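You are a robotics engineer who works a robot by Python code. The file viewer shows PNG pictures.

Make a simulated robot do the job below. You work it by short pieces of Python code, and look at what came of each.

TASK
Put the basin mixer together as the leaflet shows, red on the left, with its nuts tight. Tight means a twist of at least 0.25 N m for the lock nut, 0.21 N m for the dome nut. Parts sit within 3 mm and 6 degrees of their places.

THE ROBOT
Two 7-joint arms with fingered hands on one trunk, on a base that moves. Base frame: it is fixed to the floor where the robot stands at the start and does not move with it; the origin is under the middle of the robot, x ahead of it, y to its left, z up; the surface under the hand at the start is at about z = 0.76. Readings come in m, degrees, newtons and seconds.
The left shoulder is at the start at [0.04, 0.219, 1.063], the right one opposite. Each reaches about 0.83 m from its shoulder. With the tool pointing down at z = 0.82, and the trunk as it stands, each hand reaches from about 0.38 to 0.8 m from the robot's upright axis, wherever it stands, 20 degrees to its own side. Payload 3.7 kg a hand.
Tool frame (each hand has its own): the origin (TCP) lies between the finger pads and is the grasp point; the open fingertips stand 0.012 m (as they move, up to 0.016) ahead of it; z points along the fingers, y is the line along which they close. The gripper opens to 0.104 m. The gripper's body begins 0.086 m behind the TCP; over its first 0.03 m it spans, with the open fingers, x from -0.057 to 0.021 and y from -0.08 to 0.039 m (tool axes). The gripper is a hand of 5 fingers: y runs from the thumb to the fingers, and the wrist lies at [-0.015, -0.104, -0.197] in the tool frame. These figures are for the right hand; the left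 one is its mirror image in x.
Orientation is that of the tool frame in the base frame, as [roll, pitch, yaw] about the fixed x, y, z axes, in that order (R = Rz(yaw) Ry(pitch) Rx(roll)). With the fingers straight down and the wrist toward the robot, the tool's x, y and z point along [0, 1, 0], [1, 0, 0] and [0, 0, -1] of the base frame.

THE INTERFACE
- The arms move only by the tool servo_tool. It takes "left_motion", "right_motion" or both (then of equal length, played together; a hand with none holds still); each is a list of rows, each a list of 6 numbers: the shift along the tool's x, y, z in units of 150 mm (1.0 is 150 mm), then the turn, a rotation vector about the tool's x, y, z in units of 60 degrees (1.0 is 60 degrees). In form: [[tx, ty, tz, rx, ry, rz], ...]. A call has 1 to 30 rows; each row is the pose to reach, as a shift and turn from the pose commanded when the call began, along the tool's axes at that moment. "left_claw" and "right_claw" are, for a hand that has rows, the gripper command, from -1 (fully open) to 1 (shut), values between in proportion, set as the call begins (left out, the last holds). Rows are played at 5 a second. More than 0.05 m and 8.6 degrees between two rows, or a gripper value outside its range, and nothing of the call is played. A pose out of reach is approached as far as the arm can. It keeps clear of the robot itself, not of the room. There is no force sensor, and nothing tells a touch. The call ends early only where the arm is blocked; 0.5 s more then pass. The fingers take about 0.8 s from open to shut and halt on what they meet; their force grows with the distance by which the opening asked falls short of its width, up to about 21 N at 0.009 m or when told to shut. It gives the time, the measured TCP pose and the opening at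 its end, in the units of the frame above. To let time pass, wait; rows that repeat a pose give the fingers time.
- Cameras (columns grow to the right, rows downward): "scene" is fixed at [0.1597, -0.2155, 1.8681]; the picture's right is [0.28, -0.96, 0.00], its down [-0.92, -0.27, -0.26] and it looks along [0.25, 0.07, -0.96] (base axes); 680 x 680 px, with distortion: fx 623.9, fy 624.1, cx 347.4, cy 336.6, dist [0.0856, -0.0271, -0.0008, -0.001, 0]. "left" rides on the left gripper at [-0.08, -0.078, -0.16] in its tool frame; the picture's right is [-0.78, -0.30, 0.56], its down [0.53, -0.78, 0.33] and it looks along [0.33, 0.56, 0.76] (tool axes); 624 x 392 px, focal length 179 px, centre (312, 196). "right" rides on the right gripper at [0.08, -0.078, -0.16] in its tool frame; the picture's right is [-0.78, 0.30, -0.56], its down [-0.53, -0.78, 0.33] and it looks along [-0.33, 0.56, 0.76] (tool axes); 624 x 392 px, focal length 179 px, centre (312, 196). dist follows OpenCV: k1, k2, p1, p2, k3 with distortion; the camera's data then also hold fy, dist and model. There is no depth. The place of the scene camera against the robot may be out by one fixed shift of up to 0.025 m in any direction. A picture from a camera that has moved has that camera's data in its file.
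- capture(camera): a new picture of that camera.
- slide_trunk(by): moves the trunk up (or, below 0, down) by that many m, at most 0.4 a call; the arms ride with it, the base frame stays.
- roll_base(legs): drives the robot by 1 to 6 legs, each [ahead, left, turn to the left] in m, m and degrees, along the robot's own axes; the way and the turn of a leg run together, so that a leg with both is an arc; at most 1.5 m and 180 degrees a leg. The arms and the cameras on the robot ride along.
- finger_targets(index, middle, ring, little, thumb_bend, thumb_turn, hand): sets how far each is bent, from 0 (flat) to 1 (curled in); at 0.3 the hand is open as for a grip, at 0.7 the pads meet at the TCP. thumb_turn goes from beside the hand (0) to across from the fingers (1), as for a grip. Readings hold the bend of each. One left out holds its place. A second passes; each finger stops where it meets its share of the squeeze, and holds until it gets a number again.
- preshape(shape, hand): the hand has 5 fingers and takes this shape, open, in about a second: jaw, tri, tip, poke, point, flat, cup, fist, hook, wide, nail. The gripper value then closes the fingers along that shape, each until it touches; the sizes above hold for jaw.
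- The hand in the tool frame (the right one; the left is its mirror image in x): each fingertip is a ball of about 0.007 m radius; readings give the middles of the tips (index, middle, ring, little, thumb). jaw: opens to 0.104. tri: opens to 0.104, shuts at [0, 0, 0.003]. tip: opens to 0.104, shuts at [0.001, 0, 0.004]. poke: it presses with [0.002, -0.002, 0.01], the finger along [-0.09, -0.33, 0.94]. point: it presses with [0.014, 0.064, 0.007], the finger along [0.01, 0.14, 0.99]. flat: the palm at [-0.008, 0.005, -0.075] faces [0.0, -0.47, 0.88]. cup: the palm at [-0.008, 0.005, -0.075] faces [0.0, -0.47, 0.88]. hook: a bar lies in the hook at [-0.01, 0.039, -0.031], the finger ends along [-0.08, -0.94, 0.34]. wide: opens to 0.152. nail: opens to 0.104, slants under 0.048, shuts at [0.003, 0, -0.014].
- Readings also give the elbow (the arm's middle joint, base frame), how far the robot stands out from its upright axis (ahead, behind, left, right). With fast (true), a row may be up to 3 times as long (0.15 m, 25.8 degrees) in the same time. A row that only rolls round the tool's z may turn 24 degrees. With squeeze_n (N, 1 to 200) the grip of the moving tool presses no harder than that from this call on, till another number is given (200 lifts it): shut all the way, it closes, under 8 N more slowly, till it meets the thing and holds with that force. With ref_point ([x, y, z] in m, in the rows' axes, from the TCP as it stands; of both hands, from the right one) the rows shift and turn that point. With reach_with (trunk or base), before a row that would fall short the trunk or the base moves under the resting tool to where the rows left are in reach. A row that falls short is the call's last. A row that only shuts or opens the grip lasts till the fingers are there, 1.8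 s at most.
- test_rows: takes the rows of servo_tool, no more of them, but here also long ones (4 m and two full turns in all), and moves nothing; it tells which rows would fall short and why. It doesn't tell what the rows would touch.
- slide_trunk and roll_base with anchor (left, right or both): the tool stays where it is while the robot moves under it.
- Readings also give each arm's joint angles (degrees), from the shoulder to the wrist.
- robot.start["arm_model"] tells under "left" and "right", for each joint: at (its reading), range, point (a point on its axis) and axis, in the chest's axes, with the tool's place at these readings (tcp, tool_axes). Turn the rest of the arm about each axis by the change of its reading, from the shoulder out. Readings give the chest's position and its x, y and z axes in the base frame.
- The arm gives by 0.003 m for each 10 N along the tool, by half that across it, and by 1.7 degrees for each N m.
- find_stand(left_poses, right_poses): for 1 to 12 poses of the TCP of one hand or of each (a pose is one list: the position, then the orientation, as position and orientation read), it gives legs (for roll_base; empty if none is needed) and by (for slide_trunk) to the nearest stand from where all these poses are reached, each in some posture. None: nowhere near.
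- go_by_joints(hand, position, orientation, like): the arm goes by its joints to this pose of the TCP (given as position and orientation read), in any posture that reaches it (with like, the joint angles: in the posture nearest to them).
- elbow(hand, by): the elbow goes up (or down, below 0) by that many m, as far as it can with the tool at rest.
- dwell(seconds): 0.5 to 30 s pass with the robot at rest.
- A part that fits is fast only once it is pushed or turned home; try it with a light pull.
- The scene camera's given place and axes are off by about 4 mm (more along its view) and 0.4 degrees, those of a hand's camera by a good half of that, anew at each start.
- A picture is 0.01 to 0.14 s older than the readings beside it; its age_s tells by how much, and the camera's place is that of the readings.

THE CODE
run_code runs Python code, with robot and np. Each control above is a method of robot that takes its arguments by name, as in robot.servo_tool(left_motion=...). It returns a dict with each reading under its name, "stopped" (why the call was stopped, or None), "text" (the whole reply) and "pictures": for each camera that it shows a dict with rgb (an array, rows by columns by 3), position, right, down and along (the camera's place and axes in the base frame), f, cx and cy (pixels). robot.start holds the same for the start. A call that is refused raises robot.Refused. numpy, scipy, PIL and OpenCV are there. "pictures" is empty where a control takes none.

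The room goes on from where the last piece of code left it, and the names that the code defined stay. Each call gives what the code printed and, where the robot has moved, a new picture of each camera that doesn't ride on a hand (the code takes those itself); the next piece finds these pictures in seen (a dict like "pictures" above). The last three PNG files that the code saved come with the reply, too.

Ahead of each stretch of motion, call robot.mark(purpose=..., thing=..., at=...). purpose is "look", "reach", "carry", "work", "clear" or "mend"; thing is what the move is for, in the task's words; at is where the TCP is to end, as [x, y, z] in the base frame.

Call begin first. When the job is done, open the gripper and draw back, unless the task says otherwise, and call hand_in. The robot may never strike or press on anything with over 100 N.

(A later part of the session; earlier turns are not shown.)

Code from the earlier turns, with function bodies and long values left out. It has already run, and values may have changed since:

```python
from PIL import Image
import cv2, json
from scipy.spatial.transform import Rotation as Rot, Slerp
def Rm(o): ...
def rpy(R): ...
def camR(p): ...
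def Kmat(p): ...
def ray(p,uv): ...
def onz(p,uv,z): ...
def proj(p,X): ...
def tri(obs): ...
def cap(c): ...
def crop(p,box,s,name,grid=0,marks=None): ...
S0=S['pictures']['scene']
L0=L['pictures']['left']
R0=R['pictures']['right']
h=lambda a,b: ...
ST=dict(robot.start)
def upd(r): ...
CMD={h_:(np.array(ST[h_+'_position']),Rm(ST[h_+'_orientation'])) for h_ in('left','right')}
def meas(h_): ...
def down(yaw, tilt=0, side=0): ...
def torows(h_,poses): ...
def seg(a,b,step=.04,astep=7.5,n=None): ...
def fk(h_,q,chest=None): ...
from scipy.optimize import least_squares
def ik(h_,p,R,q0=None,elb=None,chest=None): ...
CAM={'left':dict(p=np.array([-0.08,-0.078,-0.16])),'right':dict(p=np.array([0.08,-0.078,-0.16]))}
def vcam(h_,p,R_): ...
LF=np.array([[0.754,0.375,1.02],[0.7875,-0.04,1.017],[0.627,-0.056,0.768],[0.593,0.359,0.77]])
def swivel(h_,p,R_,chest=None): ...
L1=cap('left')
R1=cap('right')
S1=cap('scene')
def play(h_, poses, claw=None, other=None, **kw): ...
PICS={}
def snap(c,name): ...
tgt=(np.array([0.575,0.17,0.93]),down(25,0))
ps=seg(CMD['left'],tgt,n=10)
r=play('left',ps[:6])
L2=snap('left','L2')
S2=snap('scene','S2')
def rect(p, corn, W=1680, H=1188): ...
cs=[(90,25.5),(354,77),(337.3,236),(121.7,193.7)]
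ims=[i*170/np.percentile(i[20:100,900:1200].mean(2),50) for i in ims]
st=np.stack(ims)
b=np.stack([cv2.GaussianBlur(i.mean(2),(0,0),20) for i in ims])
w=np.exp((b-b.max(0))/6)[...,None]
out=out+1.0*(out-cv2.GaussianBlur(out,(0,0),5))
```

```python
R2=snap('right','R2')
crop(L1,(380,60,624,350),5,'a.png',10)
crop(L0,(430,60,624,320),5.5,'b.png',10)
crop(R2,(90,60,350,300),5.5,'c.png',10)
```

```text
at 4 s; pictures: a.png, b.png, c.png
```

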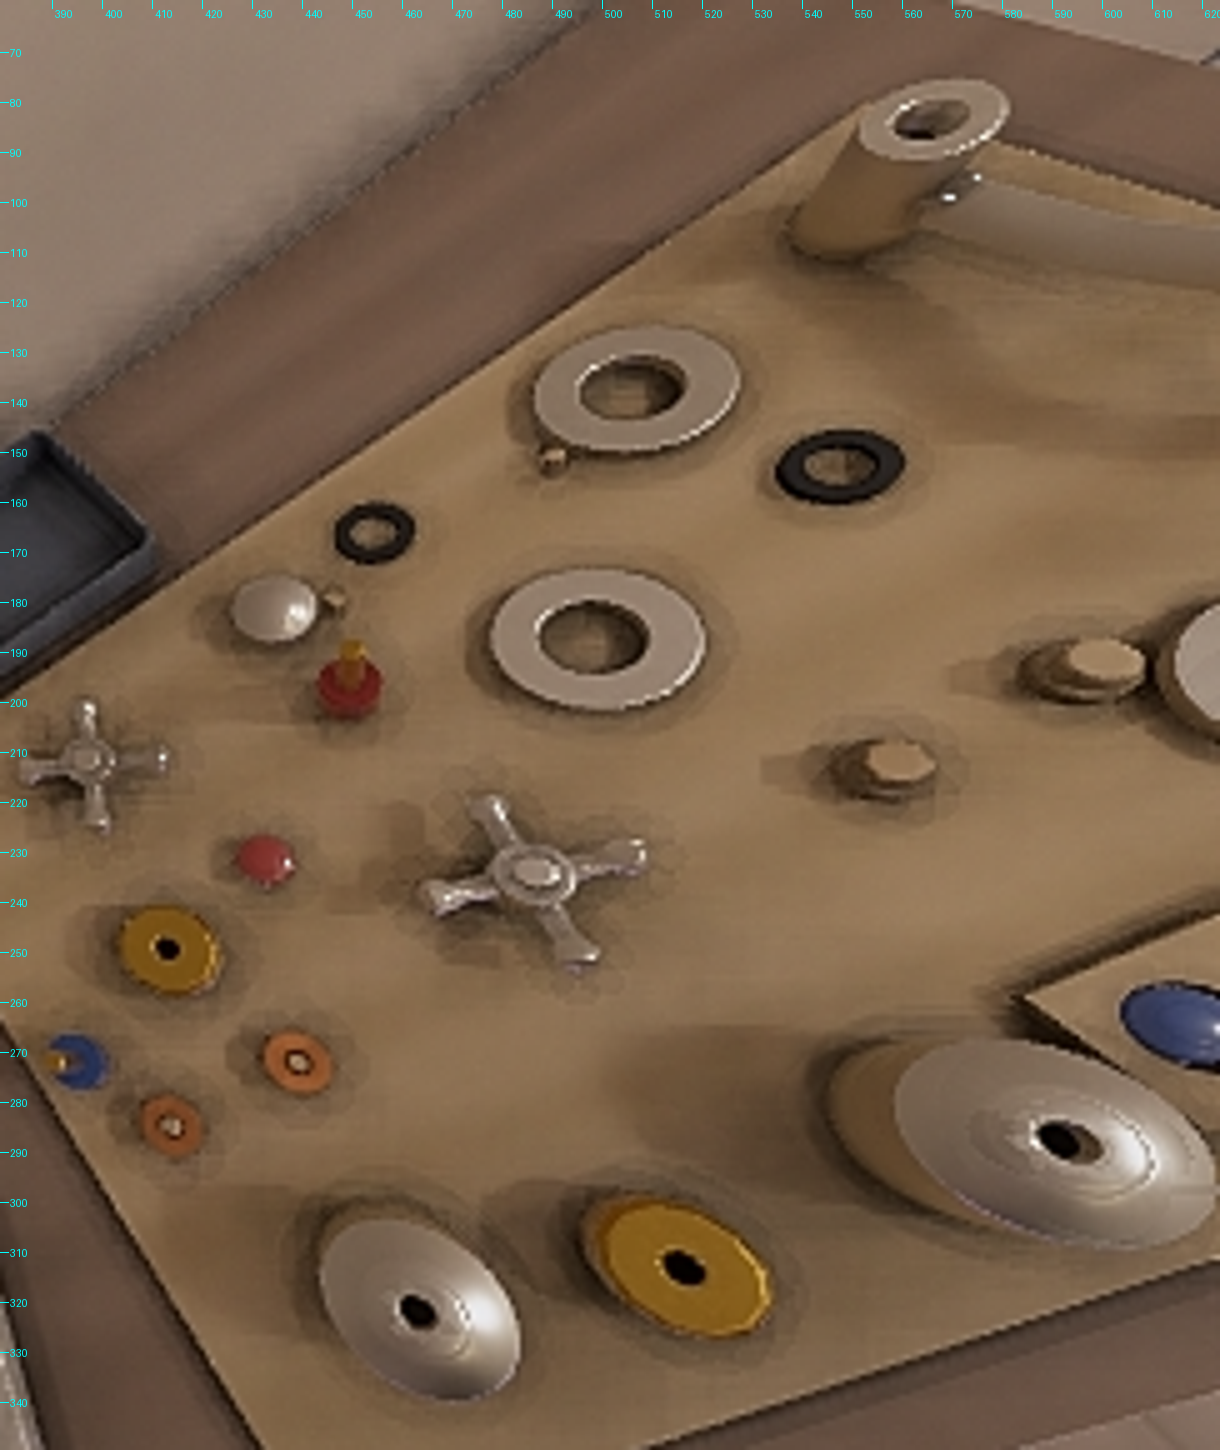

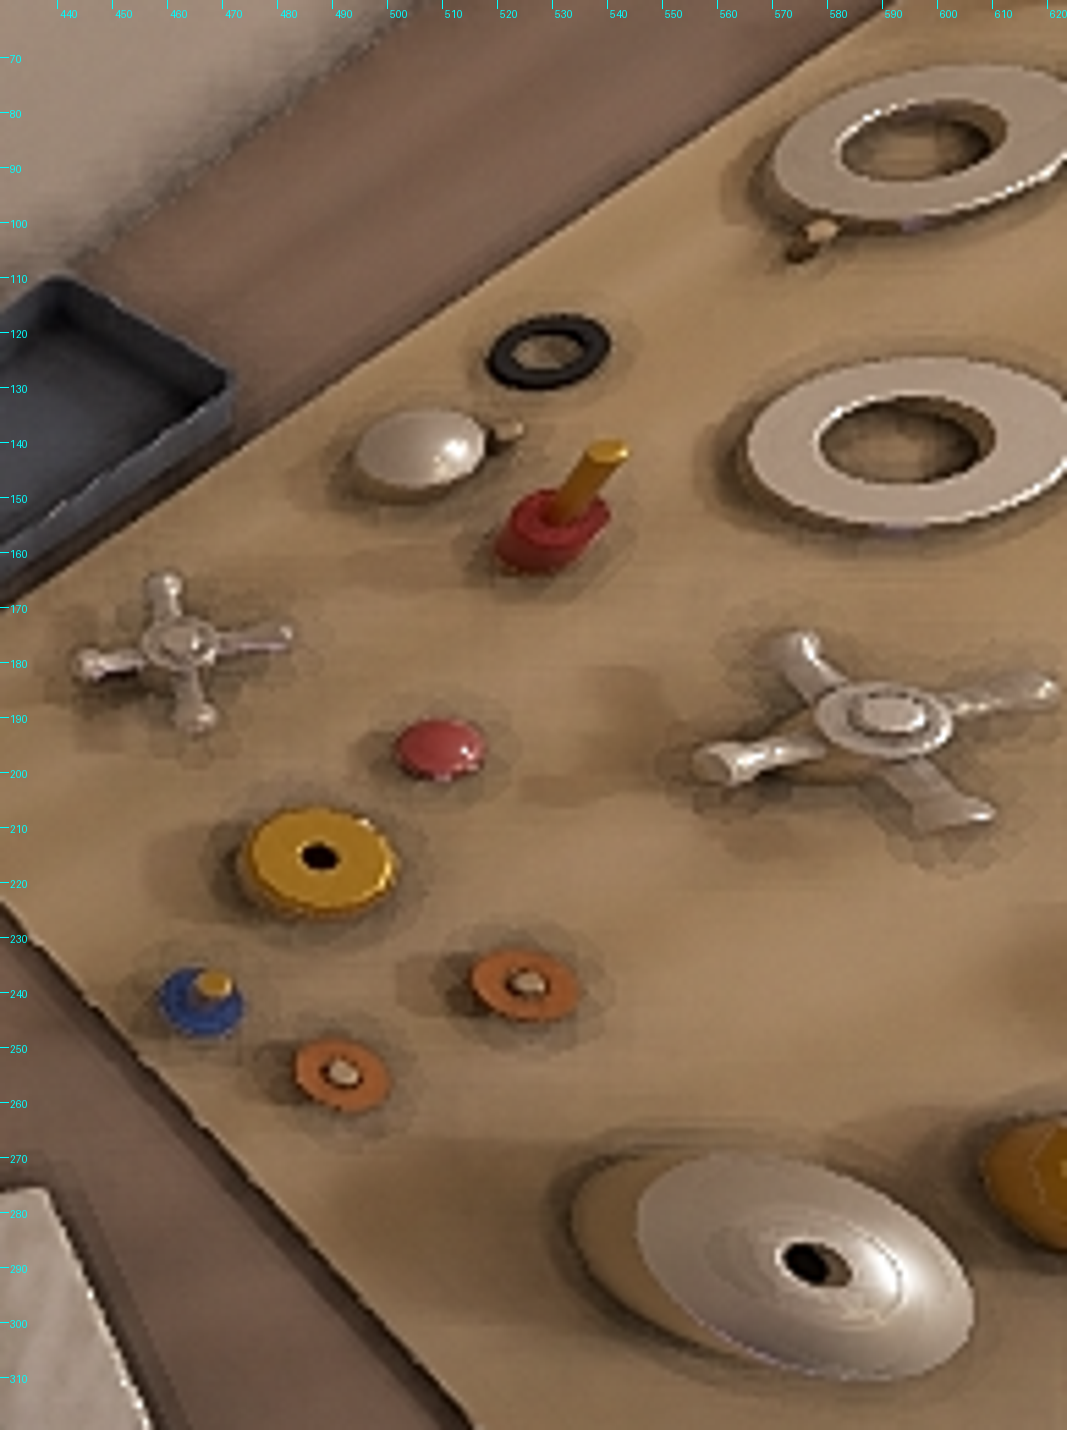

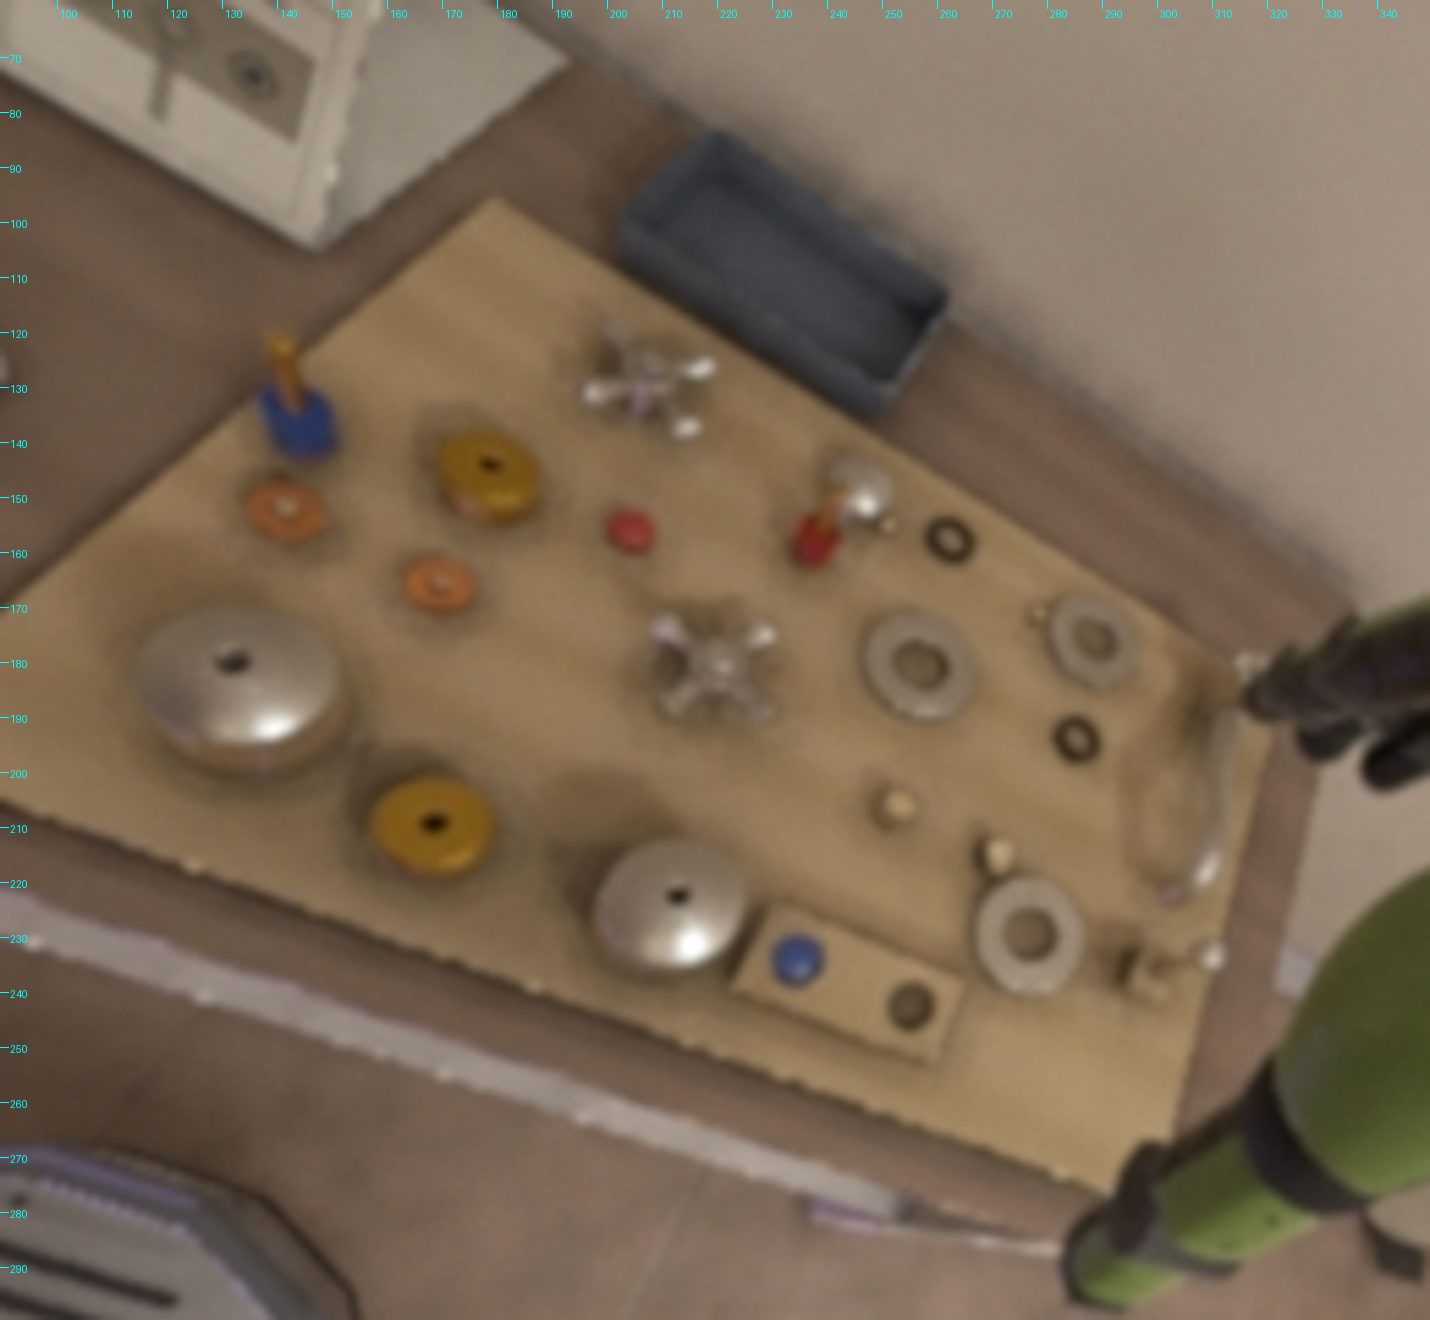

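```python
print(R1['position'],R2['position'],R1['along'],R2['along'],np.abs(R1['rgb'].astype(int)-R2['rgb'])[150:300,100:320].mean())
print(R0['position'],L0['position'],L1['position'],L2['position'])
print('L2 nominal from cmd',vcam('left',*CMD['left'])['position'])
def cv(box,s,d): return {k:(box[0]+x/s-.5,box[1]+y/s-.5) for k,(x,y) in d.items()}
OBS={}
OBS['S1']=cv((310,180),4,dict(nutA=(320,381),nutB=(404,715),shA=(256,630),shB=(611,734),wA=(205,485),wB=(323,507),capR=(438,388),capB=(723,770),flA=(953,311),flB=(751,424),flC=(961,695),oA=(740,254),oB=(961,448),dome=(628,238),hA=(402,217),hB=(563,499),spout=(1198,295),cB=(185,365),cR=(624,290),mTL=(202,90),mBL=(63,745),rod=(1174,677)))
OBS['S1'].update(cv((90,180),5,dict(dBR=(1105,542),dFR=(933,858),dFL=(117,438),dBL=(310,146),stud=(556,435),vL=(333,353),vR=(835,600),guide=(666,355))))
OBS['L1']=cv((380,60),5,dict(nutA=(167,948),nutB=(685,1267),shA=(417,1311),shB=(1068,1142),wA=(171,1126),wB=(297,1062),capR=(266,859),flA=(634,388),flB=(595,638),oA=(375,532),oB=(841,466),dome=(274,608),hA=(88,760),hB=(536,872),spout=(933,118),cB=(55,1062),cR=(352,648)))
OBS['L1'].update(cv((0,0),2.3,dict(mTL=(812,502),mBL=(1028,851),dBR=(860,691),dFR=(908,877),dFL=(614,856),dBL=(613,722),stud=(684,816),vL=(638,800),vR=(801,798),guide=(707,733))))
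OBS['L0']=cv((430,60),5.5,dict(nutA=(320,857),shA=(816,1266),wA=(342,1073),wB=(527,984),capR=(440,747),flA=(922,141),flB=(906,440),oA=(549,350),dome=(421,448),hA=(181,641),hB=(886,713),cB=(214,984),cR=(607,452)))
OBS['L0'].update(cv((0,0),2,dict(mTL=(803,383),mBL=(1090,699),dBR=(876,552),dFR=(955,730),dFL=(616,723),dBL=(604,597),stud=(711,673),vL=(644,665),vR=(831,654),guide=(712,599))))
OBS['R2']=cv((90,60),5.5,dict(nutA=(490,465),nutB=(434,823),shA=(232,662),shB=(679,896),wA=(286,510),wB=(440,583),capR=(631,530),capB=(797,960),flA=(1093,640),flB=(919,665),flC=(1029,935),oA=(950,539),oB=(1077,739),hB=(719,665),cB=(281,345),rod=(1211,957),mTL=(493,196)))
OBS['L2']=cv((200,0),3,dict(nutA=(1046,684),wA=(1005,844),wB=(1199,818),capR=(1184,622),hA=(980,498),cB=(932,761),mTL=(683,523),dBR=(741,861),dFL=(226,997),stud=(375,984),vL=(277,931),vR=(598,1019)))
OBS['R0']=cv((0,0),2,dict(mTL=(458,263),mBL=(304,466),dBR=(330,334),dFR=(196,416),stud=(18,177),vR=(181,307),guide=(150,204),nutA=(468,358),nutB=(465,482),shA=(410,437),shB=(537,505),wA=(412,378),wB=(457,398),capR=(508,373),capB=(567,518),flB=(593,412),oA=(598,366),oB=(640,433)))
names=sorted({k for o in OBS.values() for k in o})
def corr(p,c,n=np.zeros(6)):
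    # c: mount correction in camera axes (mm,deg); n: per-picture in base axes
    M=camR(p); pos=np.array(p['position'])+M@c[:3]/1000+n[:3]/1000
    M=Rot.from_rotvec(np.radians(n[3:])).as_matrix()@M@Rot.from_rotvec(np.radians(c[3:])).as_matrix()
    q=dict(p); q.update(position=pos,right=M[:,0],down=M[:,1],along=M[:,2]); return q
X0=np.array([tri([(PICS[k],o[n]) for k,o in OBS.items() if n in o])[0] for n in names])
pk=[k for k in OBS if k[0]!='S']
def unp(x):
    C=dict(scene=x[:6],left=x[6:12],right=x[12:18]); N={k:x[18+6*i:24+6*i] for i,k in enumerate(pk)}
    return C,N,x[18+6*len(pk):].reshape(-1,3)
def f(x):
    C,N,X=unp(x); r=[]
    for k,o in OBS.items():
        p=corr(PICS[k],C[PICS[k]['cam']],N.get(k,np.zeros(6)))
        idx=[names.index(n) for n in o]; r+=list(((proj(p,X[idx])-np.array(list(o.values())))/.35).ravel())
    r+=list(C['scene']/[15,15,15,.4,.4,.4])+list(C['left']/[2,2,2,.25,.25,.25])+list(C['right']/[2,2,2,.25,.25,.25])
    for k in pk: r+=list(N[k]/[1,1,1,.06,.06,.06])
    return np.array(r)
s=least_squares(f,np.r_[np.zeros(18+6*len(pk)),X0.ravel()],loss='soft_l1',x_scale='jac')
C,N,X=unp(s.x); print(C,N,np.sqrt(np.mean(s.fun**2)))
PT=dict(zip(names,X))
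for n in names: print(n,PT[n])
```

```text
[ 0.3285 -0.3435  1.2479] [ 0.3281 -0.3434  1.2477] [ 0.5545 -0.3315 -0.7633] [ 0.5541 -0.3314 -0.7636] 7.6506868686868685
[ 0.3264 -0.1982  1.2468] [ 0.5078 -0.05    1.2391] [ 0.5073 -0.1937  1.2396] [ 0.5252 -0.0399  1.1503]
L2 nominal from cmd [ 0.5244 -0.0403  1.1499]
{'scene': array([-4.2062, 13.0285,  0.4292,  0.1016, -0.0187,  0.1852]), 'left': array([ 1.2184,  1.3477,  0.2744, -0.0405, -0.1717,  0.0978]), 'right': array([ 0.9176, -1.3832, -0.4877, -0.0226,  0.0375, -0.1642])} {'L1': array([ 0.0991, -0.2823, -0.2239,  0.0243, -0.0018,  0.0781]), 'L0': array([-0.3123,  0.667 ,  0.4275, -0.0067, -0.0052, -0.0285]), 'R2': array([-0.3104,  0.3305,  0.124 , -0.0035,  0.0062,  0.0065]), 'L2': array([ 0.0274, -0.3352, -0.5221, -0.0073,  0.0045, -0.0235]), 'R0': array([ 0.5985, -0.2969,  0.1816, -0.0029, -0.0037, -0.0018])} 0.947611698937178
cB [ 0.5402 -0.1143  0.8307]
cR [ 0.6301 -0.2915  0.8279]
capB [ 0.4425 -0.3908  0.7784]
capR [ 0.5841 -0.2243  0.7732]
dBL [0.5711 0.2962 0.7782]
dBR [ 0.5067 -0.0378  0.7716]
dFL [0.4396 0.3198 0.7817]
dFR [ 0.3745 -0.0127  0.7732]
dome [ 0.6779 -0.2907  0.7799]
flA [ 0.6881 -0.4448  0.7715]
flB [ 0.6068 -0.3672  0.7731]
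flC [ 0.5084 -0.486   0.769 ]
guide [0.521  0.1336 0.7989]
hA [ 0.6518 -0.1871  0.7965]
hB [ 0.5394 -0.2921  0.7945]
mBL [ 0.374  -0.106   0.7654]
mTL [ 0.7037 -0.0769  0.766 ]
nutA [ 0.5665 -0.1714  0.7874]
nutB [ 0.4249 -0.2491  0.787 ]
oA [ 0.6899 -0.3437  0.7696]
oB [ 0.6239 -0.4624  0.769 ]
rod [ 0.511  -0.5456  0.8566]
shA [ 0.4363 -0.1764  0.8163]
shB [ 0.4342 -0.3354  0.8147]
spout [ 0.702  -0.5367  0.8174]
stud [0.4642 0.143  0.8522]
vL [0.4849 0.2456 0.8064]
vR [0.4464 0.0426 0.8097]
wA [ 0.5068 -0.1339  0.7785]
wB [ 0.5115 -0.1886  0.7794]
at 4 s; pictures: none, as the robot has not moved
```

```python
CC=C; NN=N
def cp(k):
    p=PICS[k] if isinstance(k,str) else k
    return corr(p,CC[p['cam']],NN.get(k,np.zeros(6)) if isinstance(k,str) else np.zeros(6))
def tile(ks,X,half=0.04,size=420,draw=None,gain=1.3):
    out=[]
    for k in ks:
        p=cp(k); c=proj(p,X)
        d=np.array(X)-p['position']; e1=np.cross(d,[0,1,0.3]);e1/=np.linalg.norm(e1);e2=np.cross(d,e1);e2/=np.linalg.norm(e2)
        # virtual camera looking straight at X, world-up kept up
        a=d/np.linalg.norm(d); up=np.array([0,0,1.]) if abs(a[2])<.97 else np.array([1.,0,0])
        rt=np.cross(a,up);rt/=np.linalg.norm(rt);dn=np.cross(a,rt)
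        g=(np.arange(size)-(size-1)/2)/(size/2)*half
        P=np.array(X)+g[None,:,None]*rt+g[:,None,None]*dn
        uv=proj(p,P.reshape(-1,3)).reshape(size,size,2).astype(np.float32)
        im=cv2.remap(p['rgb'],uv[...,0],uv[...,1],cv2.INTER_CUBIC)
        im=np.clip(im.astype(float)*gain,0,255).astype(np.uint8)
        if draw is not None:
            for item in draw:
                Q,col=item if isinstance(item,tuple) else (item,(0,255,0))
                Q=np.atleast_2d(Q)-p['position']; sc=np.linalg.norm(d)/(Q@a)
                xy=np.c_[(Q@rt)*sc,(Q@dn)*sc]/half*size/2+(size-1)/2
                for x,y in xy:
                    if abs(x)<5000 and abs(y)<5000: cv2.circle(im,(int(round(x*16)),int(round(y*16))),14,col,-1,cv2.LINE_AA,4)
        cv2.putText(im,k if isinstance(k,str) else '',(5,15),0,.5,(0,255,255))
        out.append(im)
    return np.hstack(out)
def save(name,*rows):
    W=max(r.shape[1] for r in rows); Image.fromarray(np.vstack([np.pad(r,((0,0),(0,W-r.shape[1]),(0,0))) for r in rows])).save(name)
save('a.png',tile(['L0','L1','L2','R0'],PT['stud']-[0,0,.035],.05),tile(['L0','L1','L2','R0'],PT['vR']-[0,0,.01],.035),tile(['L0','L1','S1','R0'],PT['guide']-[0,0,.01],.03))
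save('b.png',tile(['L0','L2','R2','S1'],PT['cB']-[0,0,.03],.04),tile(['L0','L2','R2','S1'],PT['hA']-[0,0,.01],.04),tile(['L0','L2','R2','S1'],PT['wB'],.025))
save('c.png',tile(['L1','R2','S0','R0'],PT['spout']-[0.06,0,.03],.09),tile(['L0','L2','R2','S1'],PT['dome'],.03),tile(['S0','R2','R0'],PT['rod']-[0,0,.04],.06))
```

```text
at 4 s; pictures: a.png, b.png, c.png
```

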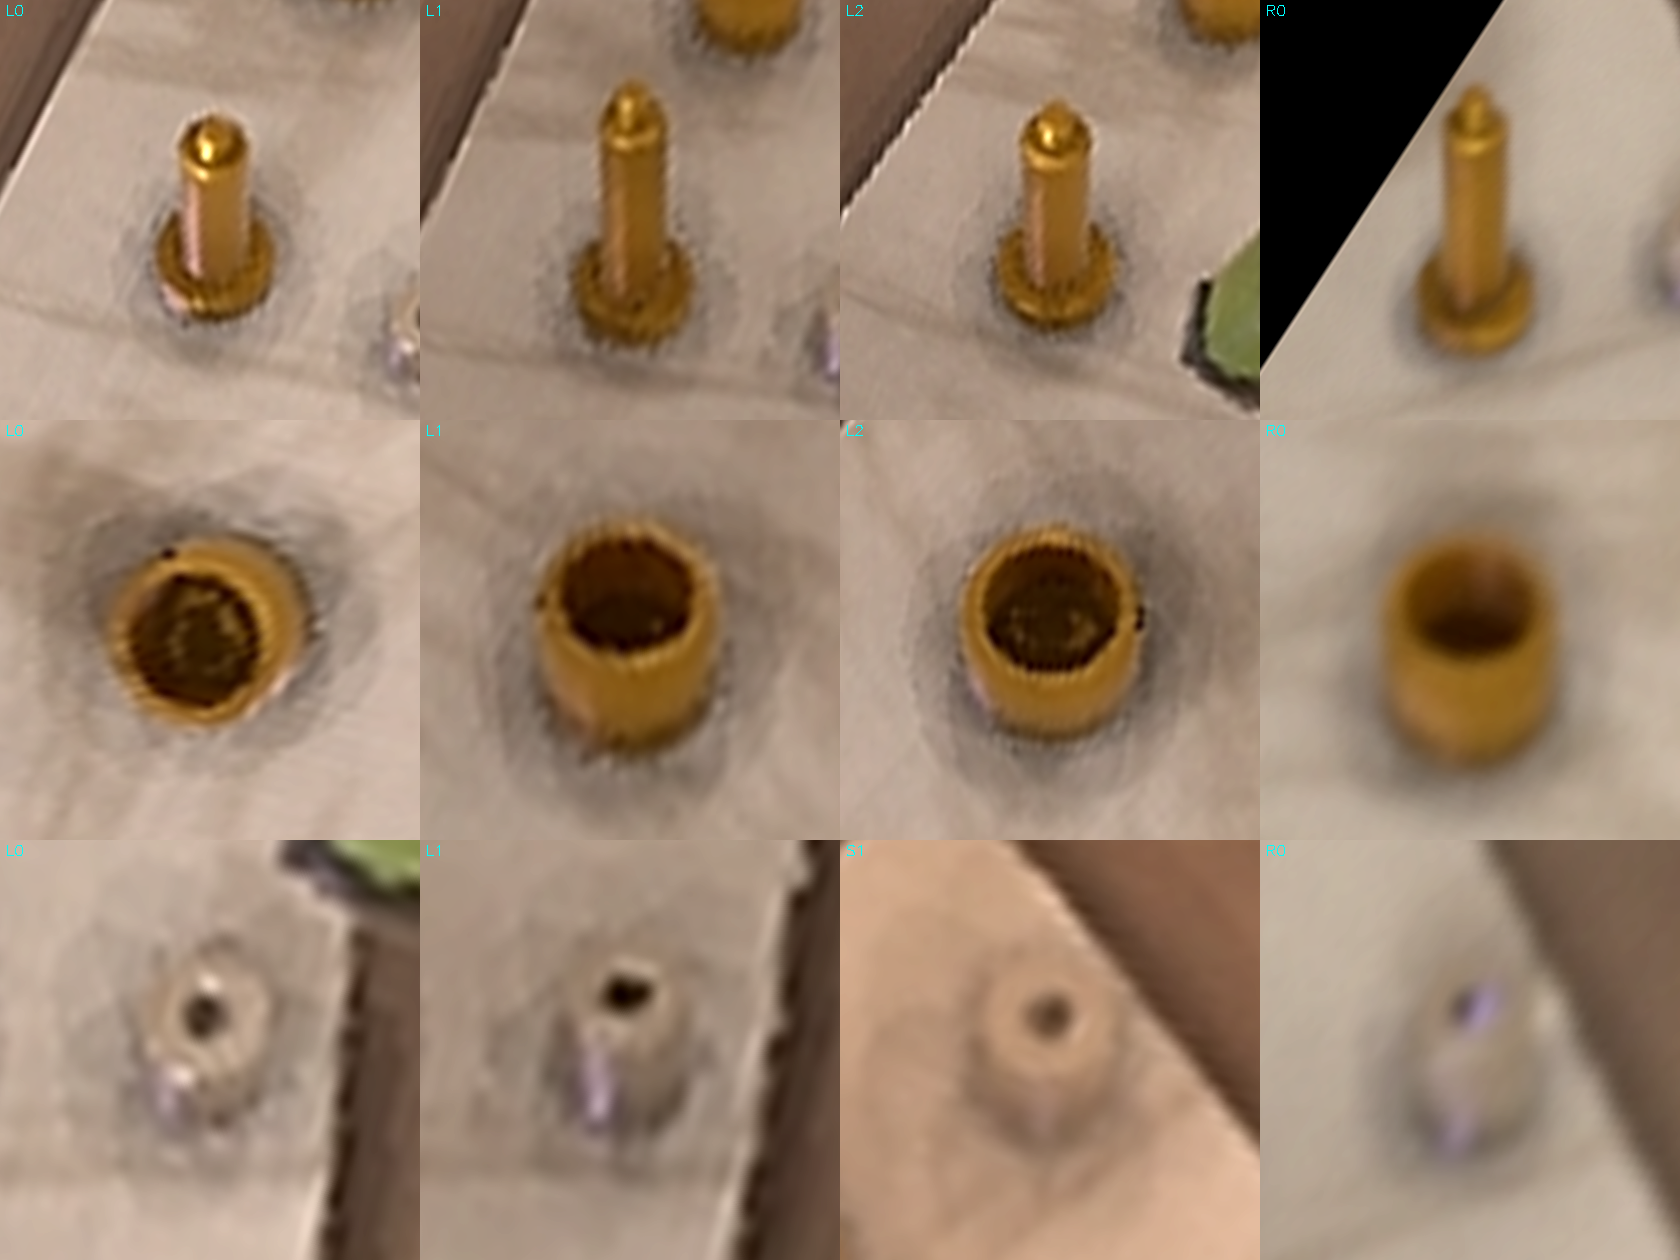

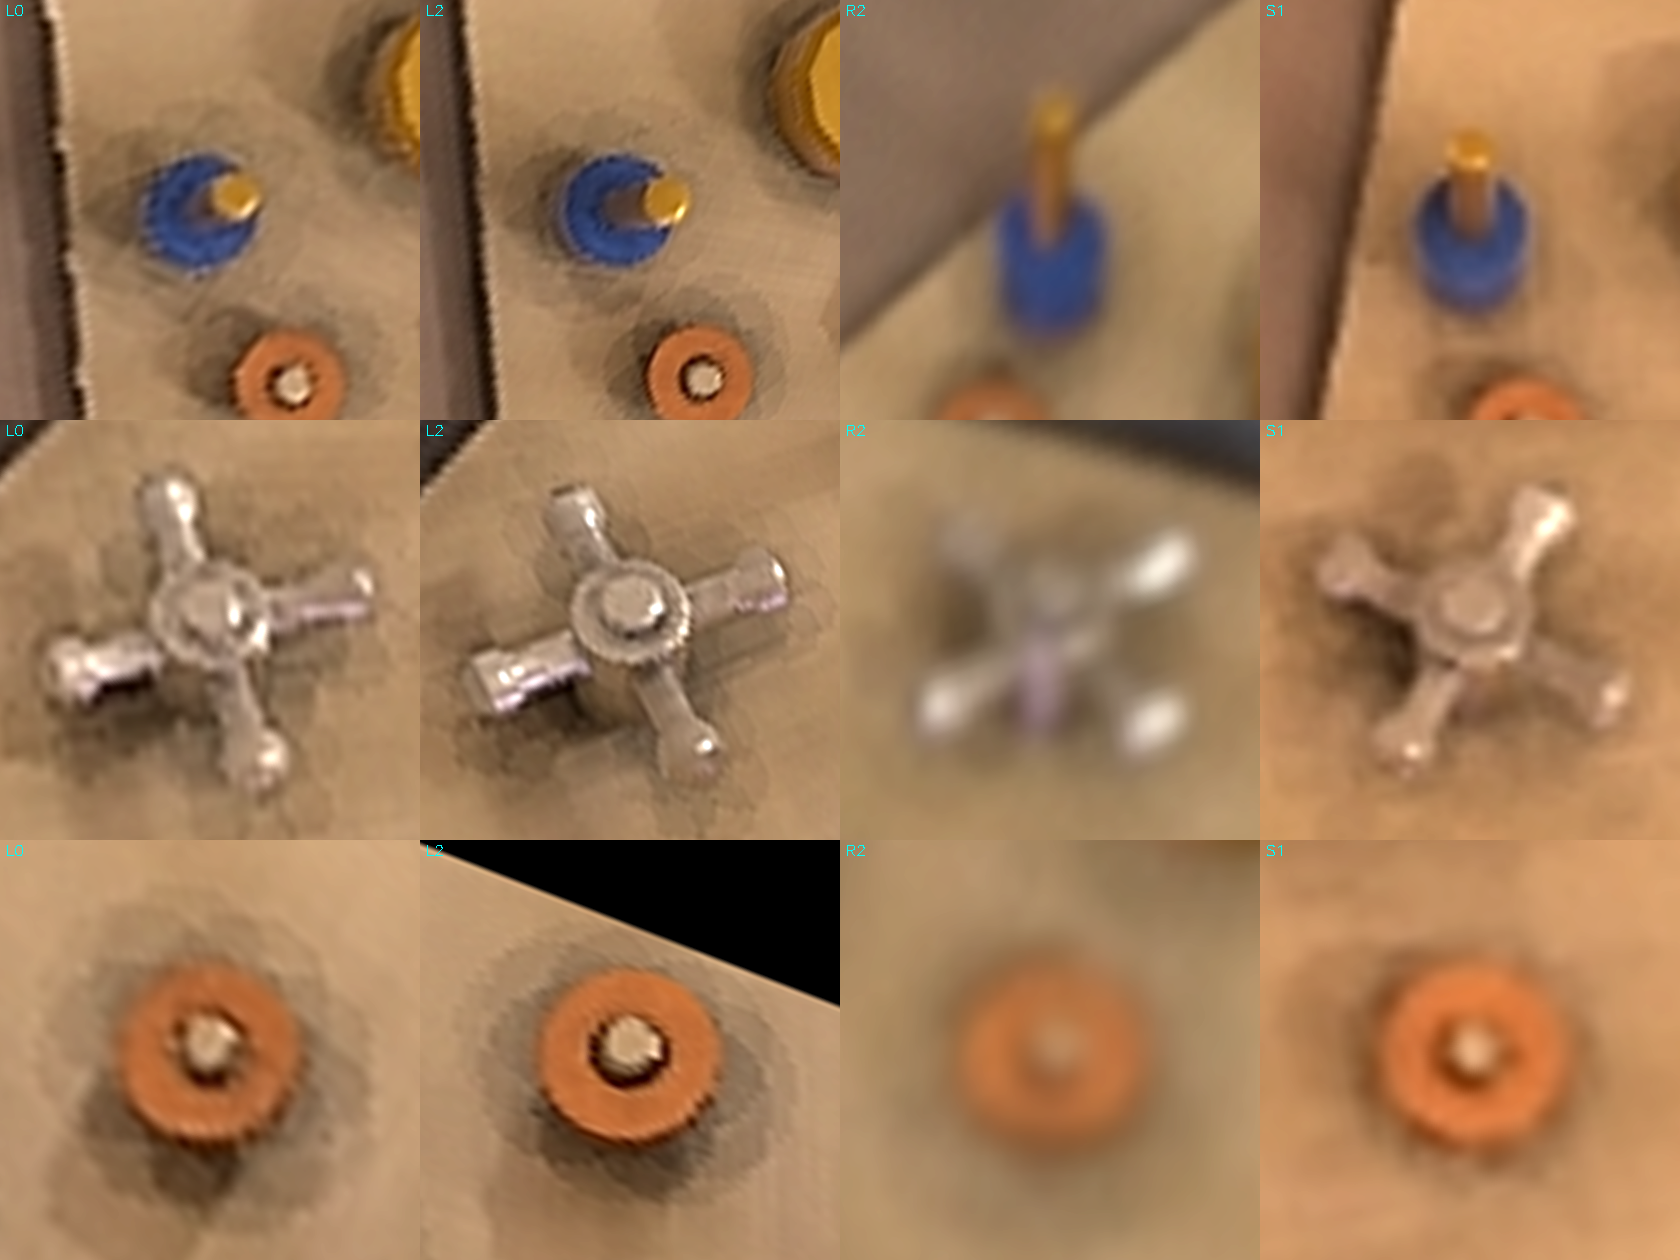

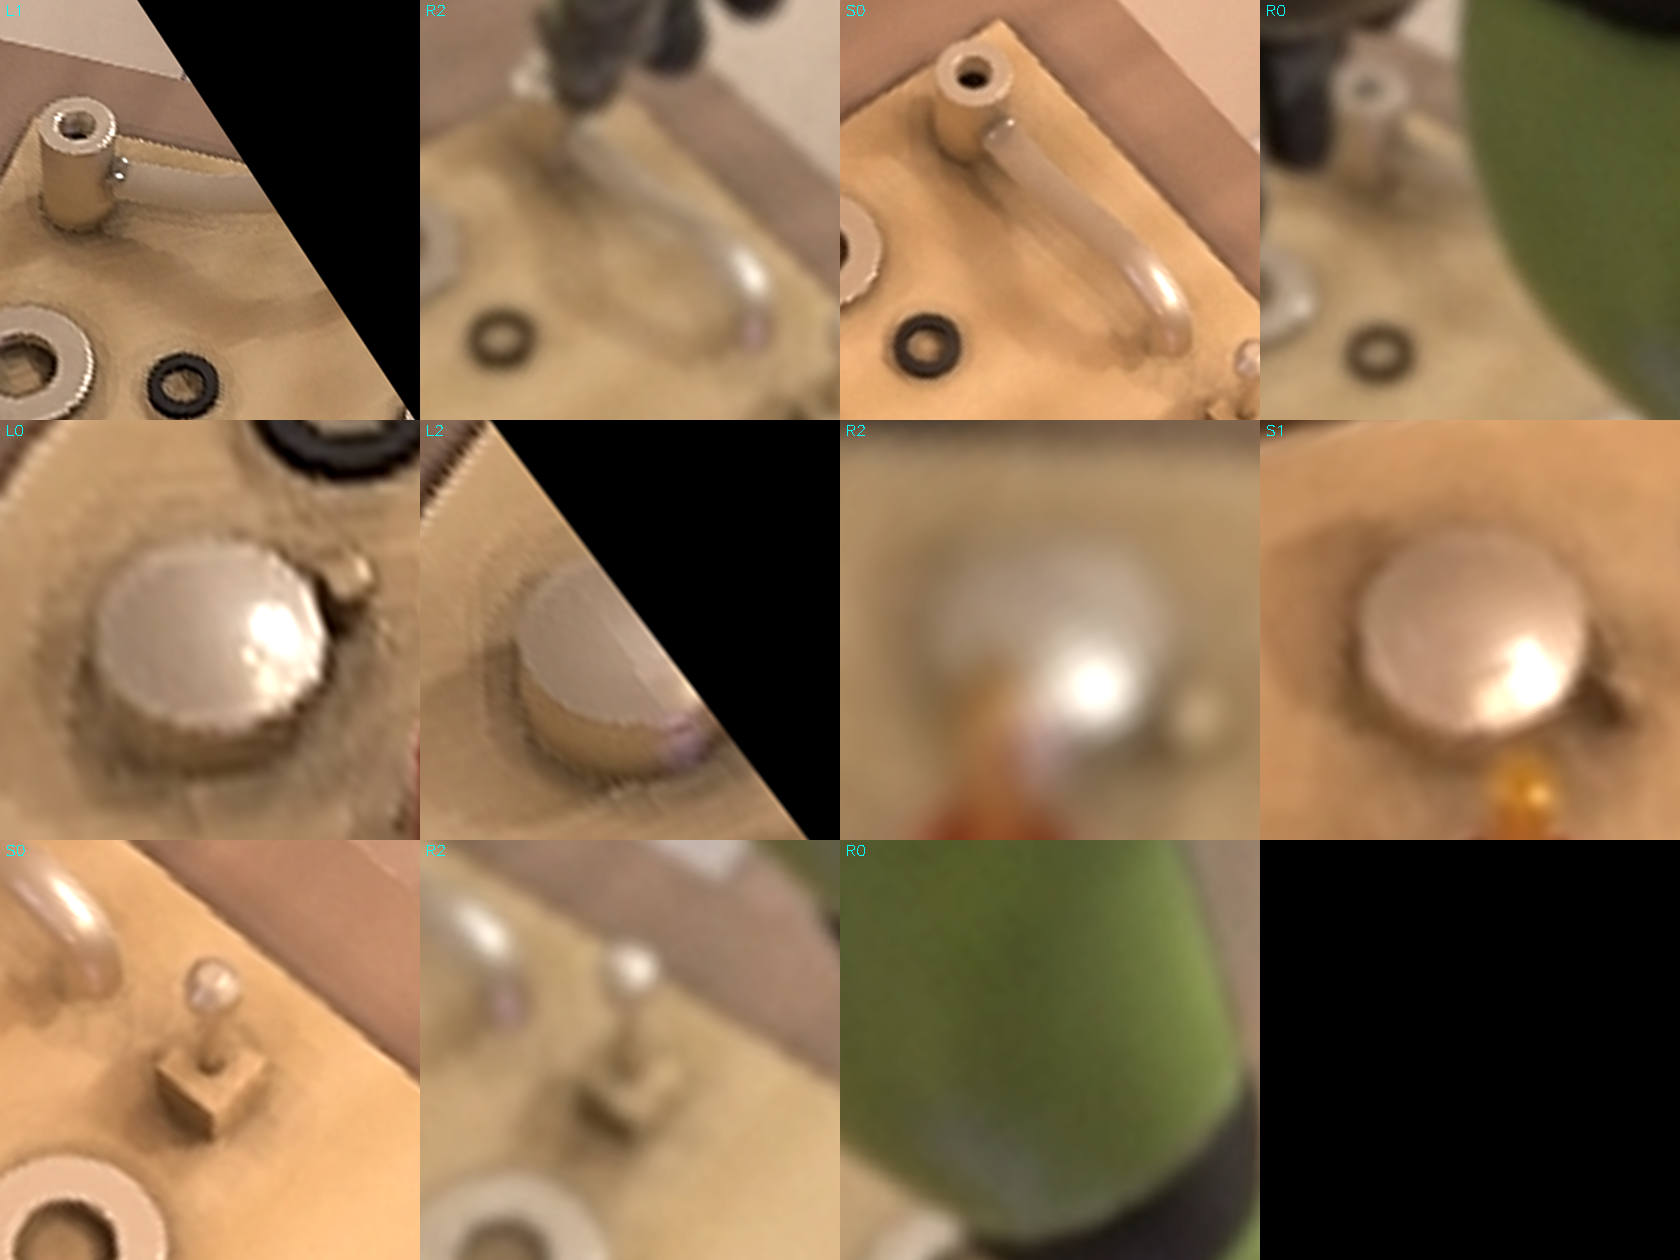

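```python
from scipy.ndimage import map_coordinates, gaussian_filter1d
def fproj(p,X):
    if 'dist' in p: return np.atleast_2d(proj(p,X))
    M=np.array([p['right'],p['down'],p['along']]).T; Xc=(np.atleast_2d(X)-p['position'])@M
    return Xc[:,:2]/Xc[:,2:]*p['f']+[p['cx'],p['cy']]
def fpts(F,P,campos,T=None):
    # returns points and outward-moved points.  F=(kind,x,y,z,r,opt); optional frame T=(p,R)
    g=lambda e: eval(e,{},P) if isinstance(e,str) else e
    kind=F[0]; x,y,z,r=[g(e) for e in F[1:5]]
    if T is not None: campos=T[1].T@(campos-T[0])
    a0=np.arctan2(campos[1]-y,campos[0]-x)
    if kind=='cyl':
        z1=g(F[5]); d=np.hypot(campos[0]-x,campos[1]-y); da=np.arccos(min(r/d,1))
        zz=np.linspace(z,z1,8); a=np.r_[np.full(8,a0+da),np.full(8,a0-da)]; zz=np.r_[zz,zz]
    else:
        a={'all':np.arange(32)/32*2*np.pi,'near':a0+np.linspace(-1.2,1.2,14),'far':a0+np.pi+np.linspace(-1.4,1.4,16)}[kind]; zz=np.full(len(a),z)
    u=np.c_[np.cos(a),np.sin(a),0*a]; Q=np.c_[0*a+x,0*a+y,zz]+r*u
    t=np.c_[0*a,0*a,0*a+1] if kind=='cyl' else np.c_[-u[:,1],u[:,0],0*a]
    if T is not None: Q=Q@T[1].T+T[0]; t=t@T[1].T
    return Q,t
def edges(p,Q,t,rng=2.0,thr=5,bad=None):
    uv=fproj(p,Q); tt=fproj(p,Q+t*1e-4)-uv; tt/=np.linalg.norm(tt,axis=1)[:,None]+1e-12; n=np.c_[tt[:,1],-tt[:,0]]
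    s=np.arange(-rng-1,rng+1.01,.2); im=p['rgb'].astype(float); H,W=im.shape[:2]
    pr=0
    for o in(-.6,0,.6):
        G=uv[:,None,:]+s[None,:,None]*n[:,None,:]+o*tt[:,None,:]
        pr=pr+np.stack([map_coordinates(im[...,c],[G[...,1],G[...,0]],order=1,mode='nearest') for c in range(3)],-1)/3
    gr=np.linalg.norm(gaussian_filter1d(pr,2.5,axis=1,order=1),axis=2)/.2
    sc=gr*np.exp(-.5*(s/(rng*.9))**2); sc[:,np.abs(s)>rng]=0
    i=sc.argmax(1); 
    for _ in range(4):
        ar=np.arange(len(i)); i=np.clip(i+(gr[ar,np.minimum(i+1,len(s)-1)]>gr[ar,i])*1-(gr[ar,np.maximum(i-1,0)]>gr[ar,i])*1,1,len(s)-2)
    a,b,c=gr[ar,i-1],gr[ar,i],gr[ar,i+1]; ds=np.clip(.5*(a-c)/(a-2*b+c-1e-9),-1,1)*.2
    e=uv+(s[i]+ds)[:,None]*n
    ok=(b>thr)&(np.abs(s[i])<rng)&(uv[:,0]>2)&(uv[:,0]<W-3)&(uv[:,1]>2)&(uv[:,1]<H-3)
    return e,n,ok*np.clip(b/25,.3,1)
P=dict(zm=.765,zd=.776,fl_ro=.0295,fl_ri=.015,fl_z=.7715,o_ro=.0142,o_ri=.008,o_z=.768,w_ro=.011,w_z=.777,n_r=.018,n_z=.787,n_ri=.004,sh_r=.0255,sh_z=.808,v_ro=.0148,v_ri=.0113,v_z=.807,s_r=.0075,s_z=.845,col_r=.0142,col_z=.784,sp_r=.0155,sp_z=.8174,sp_ri=.008,c_r=.0105,c_z=.79,st_r=.004,st_z=.83,cap_r=.0105,capR_z=.771,capB_z=.777,d_r=.0162,d_z=.779,g_ri=.003,g_z=.799)
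for n in 'flA flB flC oA oB wA wB nutA nutB shA shB vL vR stud spout cB cR capR capB dome guide'.split(): P[n+'x'],P[n+'y']=PT[n][:2]
FE=[]
def add(kind,n,z,r,ks,*o): FE.append(((kind,n+'x',n+'y',z,r,*o),ks.split()))
for n,ks in(('flA','S1 L0 L1 R2'),('flB','S1 L0 L1 R2 R0'),('flC','S0 R2')):
    add('all',n,'fl_z','fl_ro',ks); add('all',n,'fl_z','fl_ri',ks)
for n,ks in(('oA','S1 L0 L1 R2 R0'),('oB','S1 L1 R2 R0')):
    add('all',n,'o_z',n+'_r',ks); P[n+'_r']=.0142; add('all',n,'o_z',n+'_ri',ks.replace('R2','').replace('R0','')); P[n+'_ri']=.0075
for n in('wA','wB'): add('all',n,'w_z','w_ro','S1 L0 L1 L2 R2 R0')
add('far','nutA','n_z','n_r','S1 L0 L1 L2 R2 R0');add('far','nutB','n_z','n_r','S1 L1 R2 R0')
add('all','nutA','n_z','n_ri','S1 L0 L1 L2');add('all','nutB','n_z','n_ri','S1 L1')
add('all','shA','sh_z','sh_r','S1 L0 L1 R2 R0');add('all','shB','sh_z','sh_r','S1 L1 R2 R0')
for n,ks in(('vL','S0 L0 L1 L2'),('vR','S0 L0 L1 L2 R0')):
    add('far',n,'v_z','v_ro',ks);add('all',n,'v_z','v_ri',ks);add('near',n,'zd','v_ro',ks)
add('cyl','stud',.81,'s_r','S0 L0 L1 L2 R0',.84);add('near','stud','zd','col_r','S0 L0 L1 L2 R0')
add('all','spout','sp_z','sp_r','S0 L1');add('all','spout','sp_z','sp_ri','S0 L1')
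add('near','cB','zm','c_r','S1 R2 R0 L1');add('near','cR','zm','c_r','S1 L0 L1 R2');add('far','cB','c_z','c_r','S1 R2 L0 L2');add('far','cR','c_z','c_r','S1 L0 L1')
add('far','cB','st_z','st_r','S1 L0 L2 L1');add('far','cR','st_z','st_r','S1 L0 L1');add('cyl','cR',.808,'st_r','L0',.825);add('cyl','cB',.808,'st_r','R2 R0',.825)
add('far','capR','capR_z','cap_r','S1 L0 L1 L2 R2 R0');add('near','capR','capR_z0','cap_r','S1 L0 L1 L2 R2 R0');P['capR_z0']=.768
add('all','capB','capB_z','cap_r','S1 L1 R2 R0');add('all','dome','d_z','d_r','S1 L0 L1 L2');add('all','guide','g_z','g_ri','S0 L0 L1')
def fit(FE,P,free,cams=False,rngs=(2,1.5,1.2),prior=.003,verbose=True):
    global CC,NN
    ks=sorted({k for _,kk in FE for k in kk}); hk=[k for k in ks if PICS[k]['cam']!='scene']
    P0=dict(P)
    for rng in rngs:
        ps={k:cp(k) for k in ks}
        E=[(F,k,*edges(ps[k],*fpts(F,P,ps[k]['position']),rng)) for F,kk in FE for k in kk]
        def un(x):
            Q=dict(P); Q.update({n:v/1000 for n,v in zip(free,x)}); m=len(free)
            if not cams: return Q,ps,None,None
            C=dict(scene=x[m:m+6],left=x[m+6:m+12],right=x[m+12:m+18]); N={k:x[m+18+6*i:m+24+6*i] for i,k in enumerate(hk)}
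            return Q,{k:corr(PICS[k],C[PICS[k]['cam']],N.get(k,np.zeros(6))) for k in ks},C,N
        def f(x):
            Q,pp,C,N=un(x); r=[]
            for F,k,e,n,w in E:
                r.append(((fproj(pp[k],fpts(F,Q,ps[k]['position'])[0])-e)*n).sum(1)*w/.4)
            r.append(np.array([(Q[n]-P0[n])/prior for n in free]))
            if cams:
                for _ in range(6):
                    r+=[C['scene']/[15,15,15,.4,.4,.4],C['left']/[2,2,2,.25,.25,.25],C['right']/[2,2,2,.25,.25,.25]]+[N[k]/[.4,.4,.4,.04,.04,.04] for k in hk]
            return np.concatenate(r)
        x0=np.array([P[n]*1000 for n in free])
        if cams: x0=np.r_[x0,CC['scene'],CC['left'],CC['right'],np.concatenate([NN.get(k,np.zeros(6)) for k in hk])]
        s=least_squares(f,x0,loss='soft_l1',max_nfev=8,x_scale='jac')
        Q,_,C,N=un(s.x); P.update(Q)
        if cams: CC=C; NN.update(N)
    if verbose: print('rms',np.sqrt(np.mean(s.fun**2)).round(2),{n:round(P[n]*1000,1) for n in free})
import time;t=time.time()
fit(FE,P,list(P),cams=True,rngs=(2,1.3)); print(CC,NN,time.time()-t)
```

```text
rms 0.73 {'zm': np.float64(770.6), 'zd': np.float64(772.5), 'fl_ro': np.float64(29.2), 'fl_ri': np.float64(15.2), 'fl_z': np.float64(773.9), 'o_ro': np.float64(14.2), 'o_ri': np.float64(8.0), 'o_z': np.float64(769.8), 'w_ro': np.float64(10.6), 'w_z': np.float64(778.7), 'n_r': np.float64(17.2), 'n_z': np.float64(788.3), 'n_ri': np.float64(4.3), 'sh_r': np.float64(25.1), 'sh_z': np.float64(807.0), 'v_ro': np.float64(12.1), 'v_ri': np.float64(11.1), 'v_z': np.float64(809.7), 's_r': np.float64(7.6), 's_z': np.float64(845.0), 'col_r': np.float64(13.0), 'col_z': np.float64(784.0), 'sp_r': np.float64(16.3), 'sp_z': np.float64(818.9), 'sp_ri': np.float64(8.0), 'c_r': np.float64(10.6), 'c_z': np.float64(793.6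), 'st_r': np.float64(3.9), 'st_z': np.float64(831.5), 'cap_r': np.float64(11.7), 'capR_z': np.float64(770.5), 'capB_z': np.float64(775.6), 'd_r': np.float64(16.0), 'd_z': np.float64(780.5), 'g_ri': np.float64(3.0), 'g_z': np.float64(800.6), 'flAx': np.float64(686.9), 'flAy': np.float64(-444.3), 'flBx': np.float64(606.4), 'flBy': np.float64(-367.7), 'flCx': np.float64(506.8), 'flCy': np.float64(-485.2), 'oAx': np.float64(689.2), 'oAy': np.float64(-343.6), 'oBx': np.float64(623.2), 'oBy': np.float64(-462.3), 'wAx': np.float64(506.3), 'wAy': np.float64(-134.4), 'wBx': np.float64(511.3), 'wBy': np.float64(-189.4), 'nutAx': np.float64(565.9), 'nutAy': np.float64(-171.7), 'nutBx': np.float64(424.6), 'nutBy': np.float64(-249.1), 'shAx': np.float64(436.0), 'shAy': np.float64(-177.2), 'shBx': np.float64(433.9), 'shBy': np.float64(-335.5), 'vLx': np.float64(484.1), 'vLy': np.float64(244.2), 'vRx': np.float64(445.6), 'vRy': np.float64(42.2), 'studx': np.float64(464.8), 'study': np.float64(143.9), 'spoutx': np.float64(701.1), 'spouty': np.float64(-536.5), 'cBx': np.float64(540.2), 'cBy': np.float64(-114.8), 'cRx': np.float64(628.7), 'cRy': np.float64(-290.4), 'capRx': np.float64(583.4), 'capRy': np.float64(-224.6), 'capBx': np.float64(442.6), 'capBy': np.float64(-391.7), 'domex': np.float64(677.1), 'domey': np.float64(-290.9), 'guidex': np.float64(520.3), 'guidey': np.float64(133.1), 'oA_r': np.float64(15.2), 'oA_ri': np.float64(7.4), 'oB_r': np.float64(15.2), 'oB_ri': np.float64(7.5), 'capR_z0': np.float64(770.5)}
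{'scene': array([-2.2124, 12.4617,  0.2653,  0.062 , -0.1109,  0.1578]), 'left': array([ 0.2217,  1.6361,  0.75  , -0.0628,  0.0579,  0.0141]), 'right': array([-0.2579, -0.2066, -0.0696,  0.1037,  0.0558, -0.0852])} {'L1': array([ 0.2158, -0.0621, -0.2882,  0.001 , -0.0092,  0.0338]), 'L0': array([-0.0606,  0.5285,  0.4523,  0.0148, -0.0011, -0.0417]), 'R2': array([-0.1616, -0.0767, -0.0641, -0.0084,  0.0148,  0.0038]), 'L2': array([-0.0942, -0.344 , -0.113 , -0.0201,  0.0079,  0.0031]), 'R0': array([ 0.1638,  0.0909,  0.0632,  0.0068, -0.0172, -0.0013])} 135.7988007068634
at 4 s; pictures: none, as the robot has not moved
```

```python
def circ(x,y,z,r,n=24):
    a=np.arange(n)/n*2*np.pi; return np.c_[x+r*np.cos(a),y+r*np.sin(a),z+0*a]
xy=lambda n:(P[n+'x'],P[n+'y'])
P['v_ro']=.0148;P['zd']=.776;P['v_z']=.807;P['col_r']=.0142
FE2=[]
for n,ks in(('vL','S0 L0 L1 L2'),('vR','S0 L0 L1 L2 R0')):
    FE2+=[(('all',n+'x',n+'y','v_z','v_ri'),ks.split())]
fit(FE2,P,['vLx','vLy','vRx','vRy','v_z','v_ri'])
d=lambda n:[circ(*xy(n),P['v_z'],P['v_ri']),(circ(*xy(n),P['v_z'],.0148),(255,0,0)),(circ(*xy(n),.776,.0148),(0,0,255))]
save('a.png',tile(['S0','L0','L1','L2','R0'],[*xy('vR'),.795],.03,340,d('vR')),tile(['S0','L0','L1','L2'],[*xy('vL'),.795],.03,340,d('vL')),
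 tile(['S0','L0','L1','L2','R0'],[*xy('stud'),.815],.045,340,[circ(*xy('stud'),.776,.0142),(circ(*xy('stud'),.784,.0142),(255,0,0)),(circ(*xy('stud'),.845,.0076),(0,0,255)),[*xy('stud'),.86]]),
 tile(['S1','L0','L1','R2','R0'],[*xy('flB'),.77],.04,340,[circ(*xy('flB'),P['fl_z'],P['fl_ro']),circ(*xy('flB'),P['fl_z'],P['fl_ri']),(circ(*xy('flB'),.767,P['fl_ri']),(255,0,0))]))
```

```text
rms 0.41 {'vLx': np.float64(484.3), 'vLy': np.float64(244.6), 'vRx': np.float64(445.6), 'vRy': np.float64(42.8), 'v_z': np.float64(809.3), 'v_ri': np.float64(11.1)}
at 4 s; pictures: a.png
```

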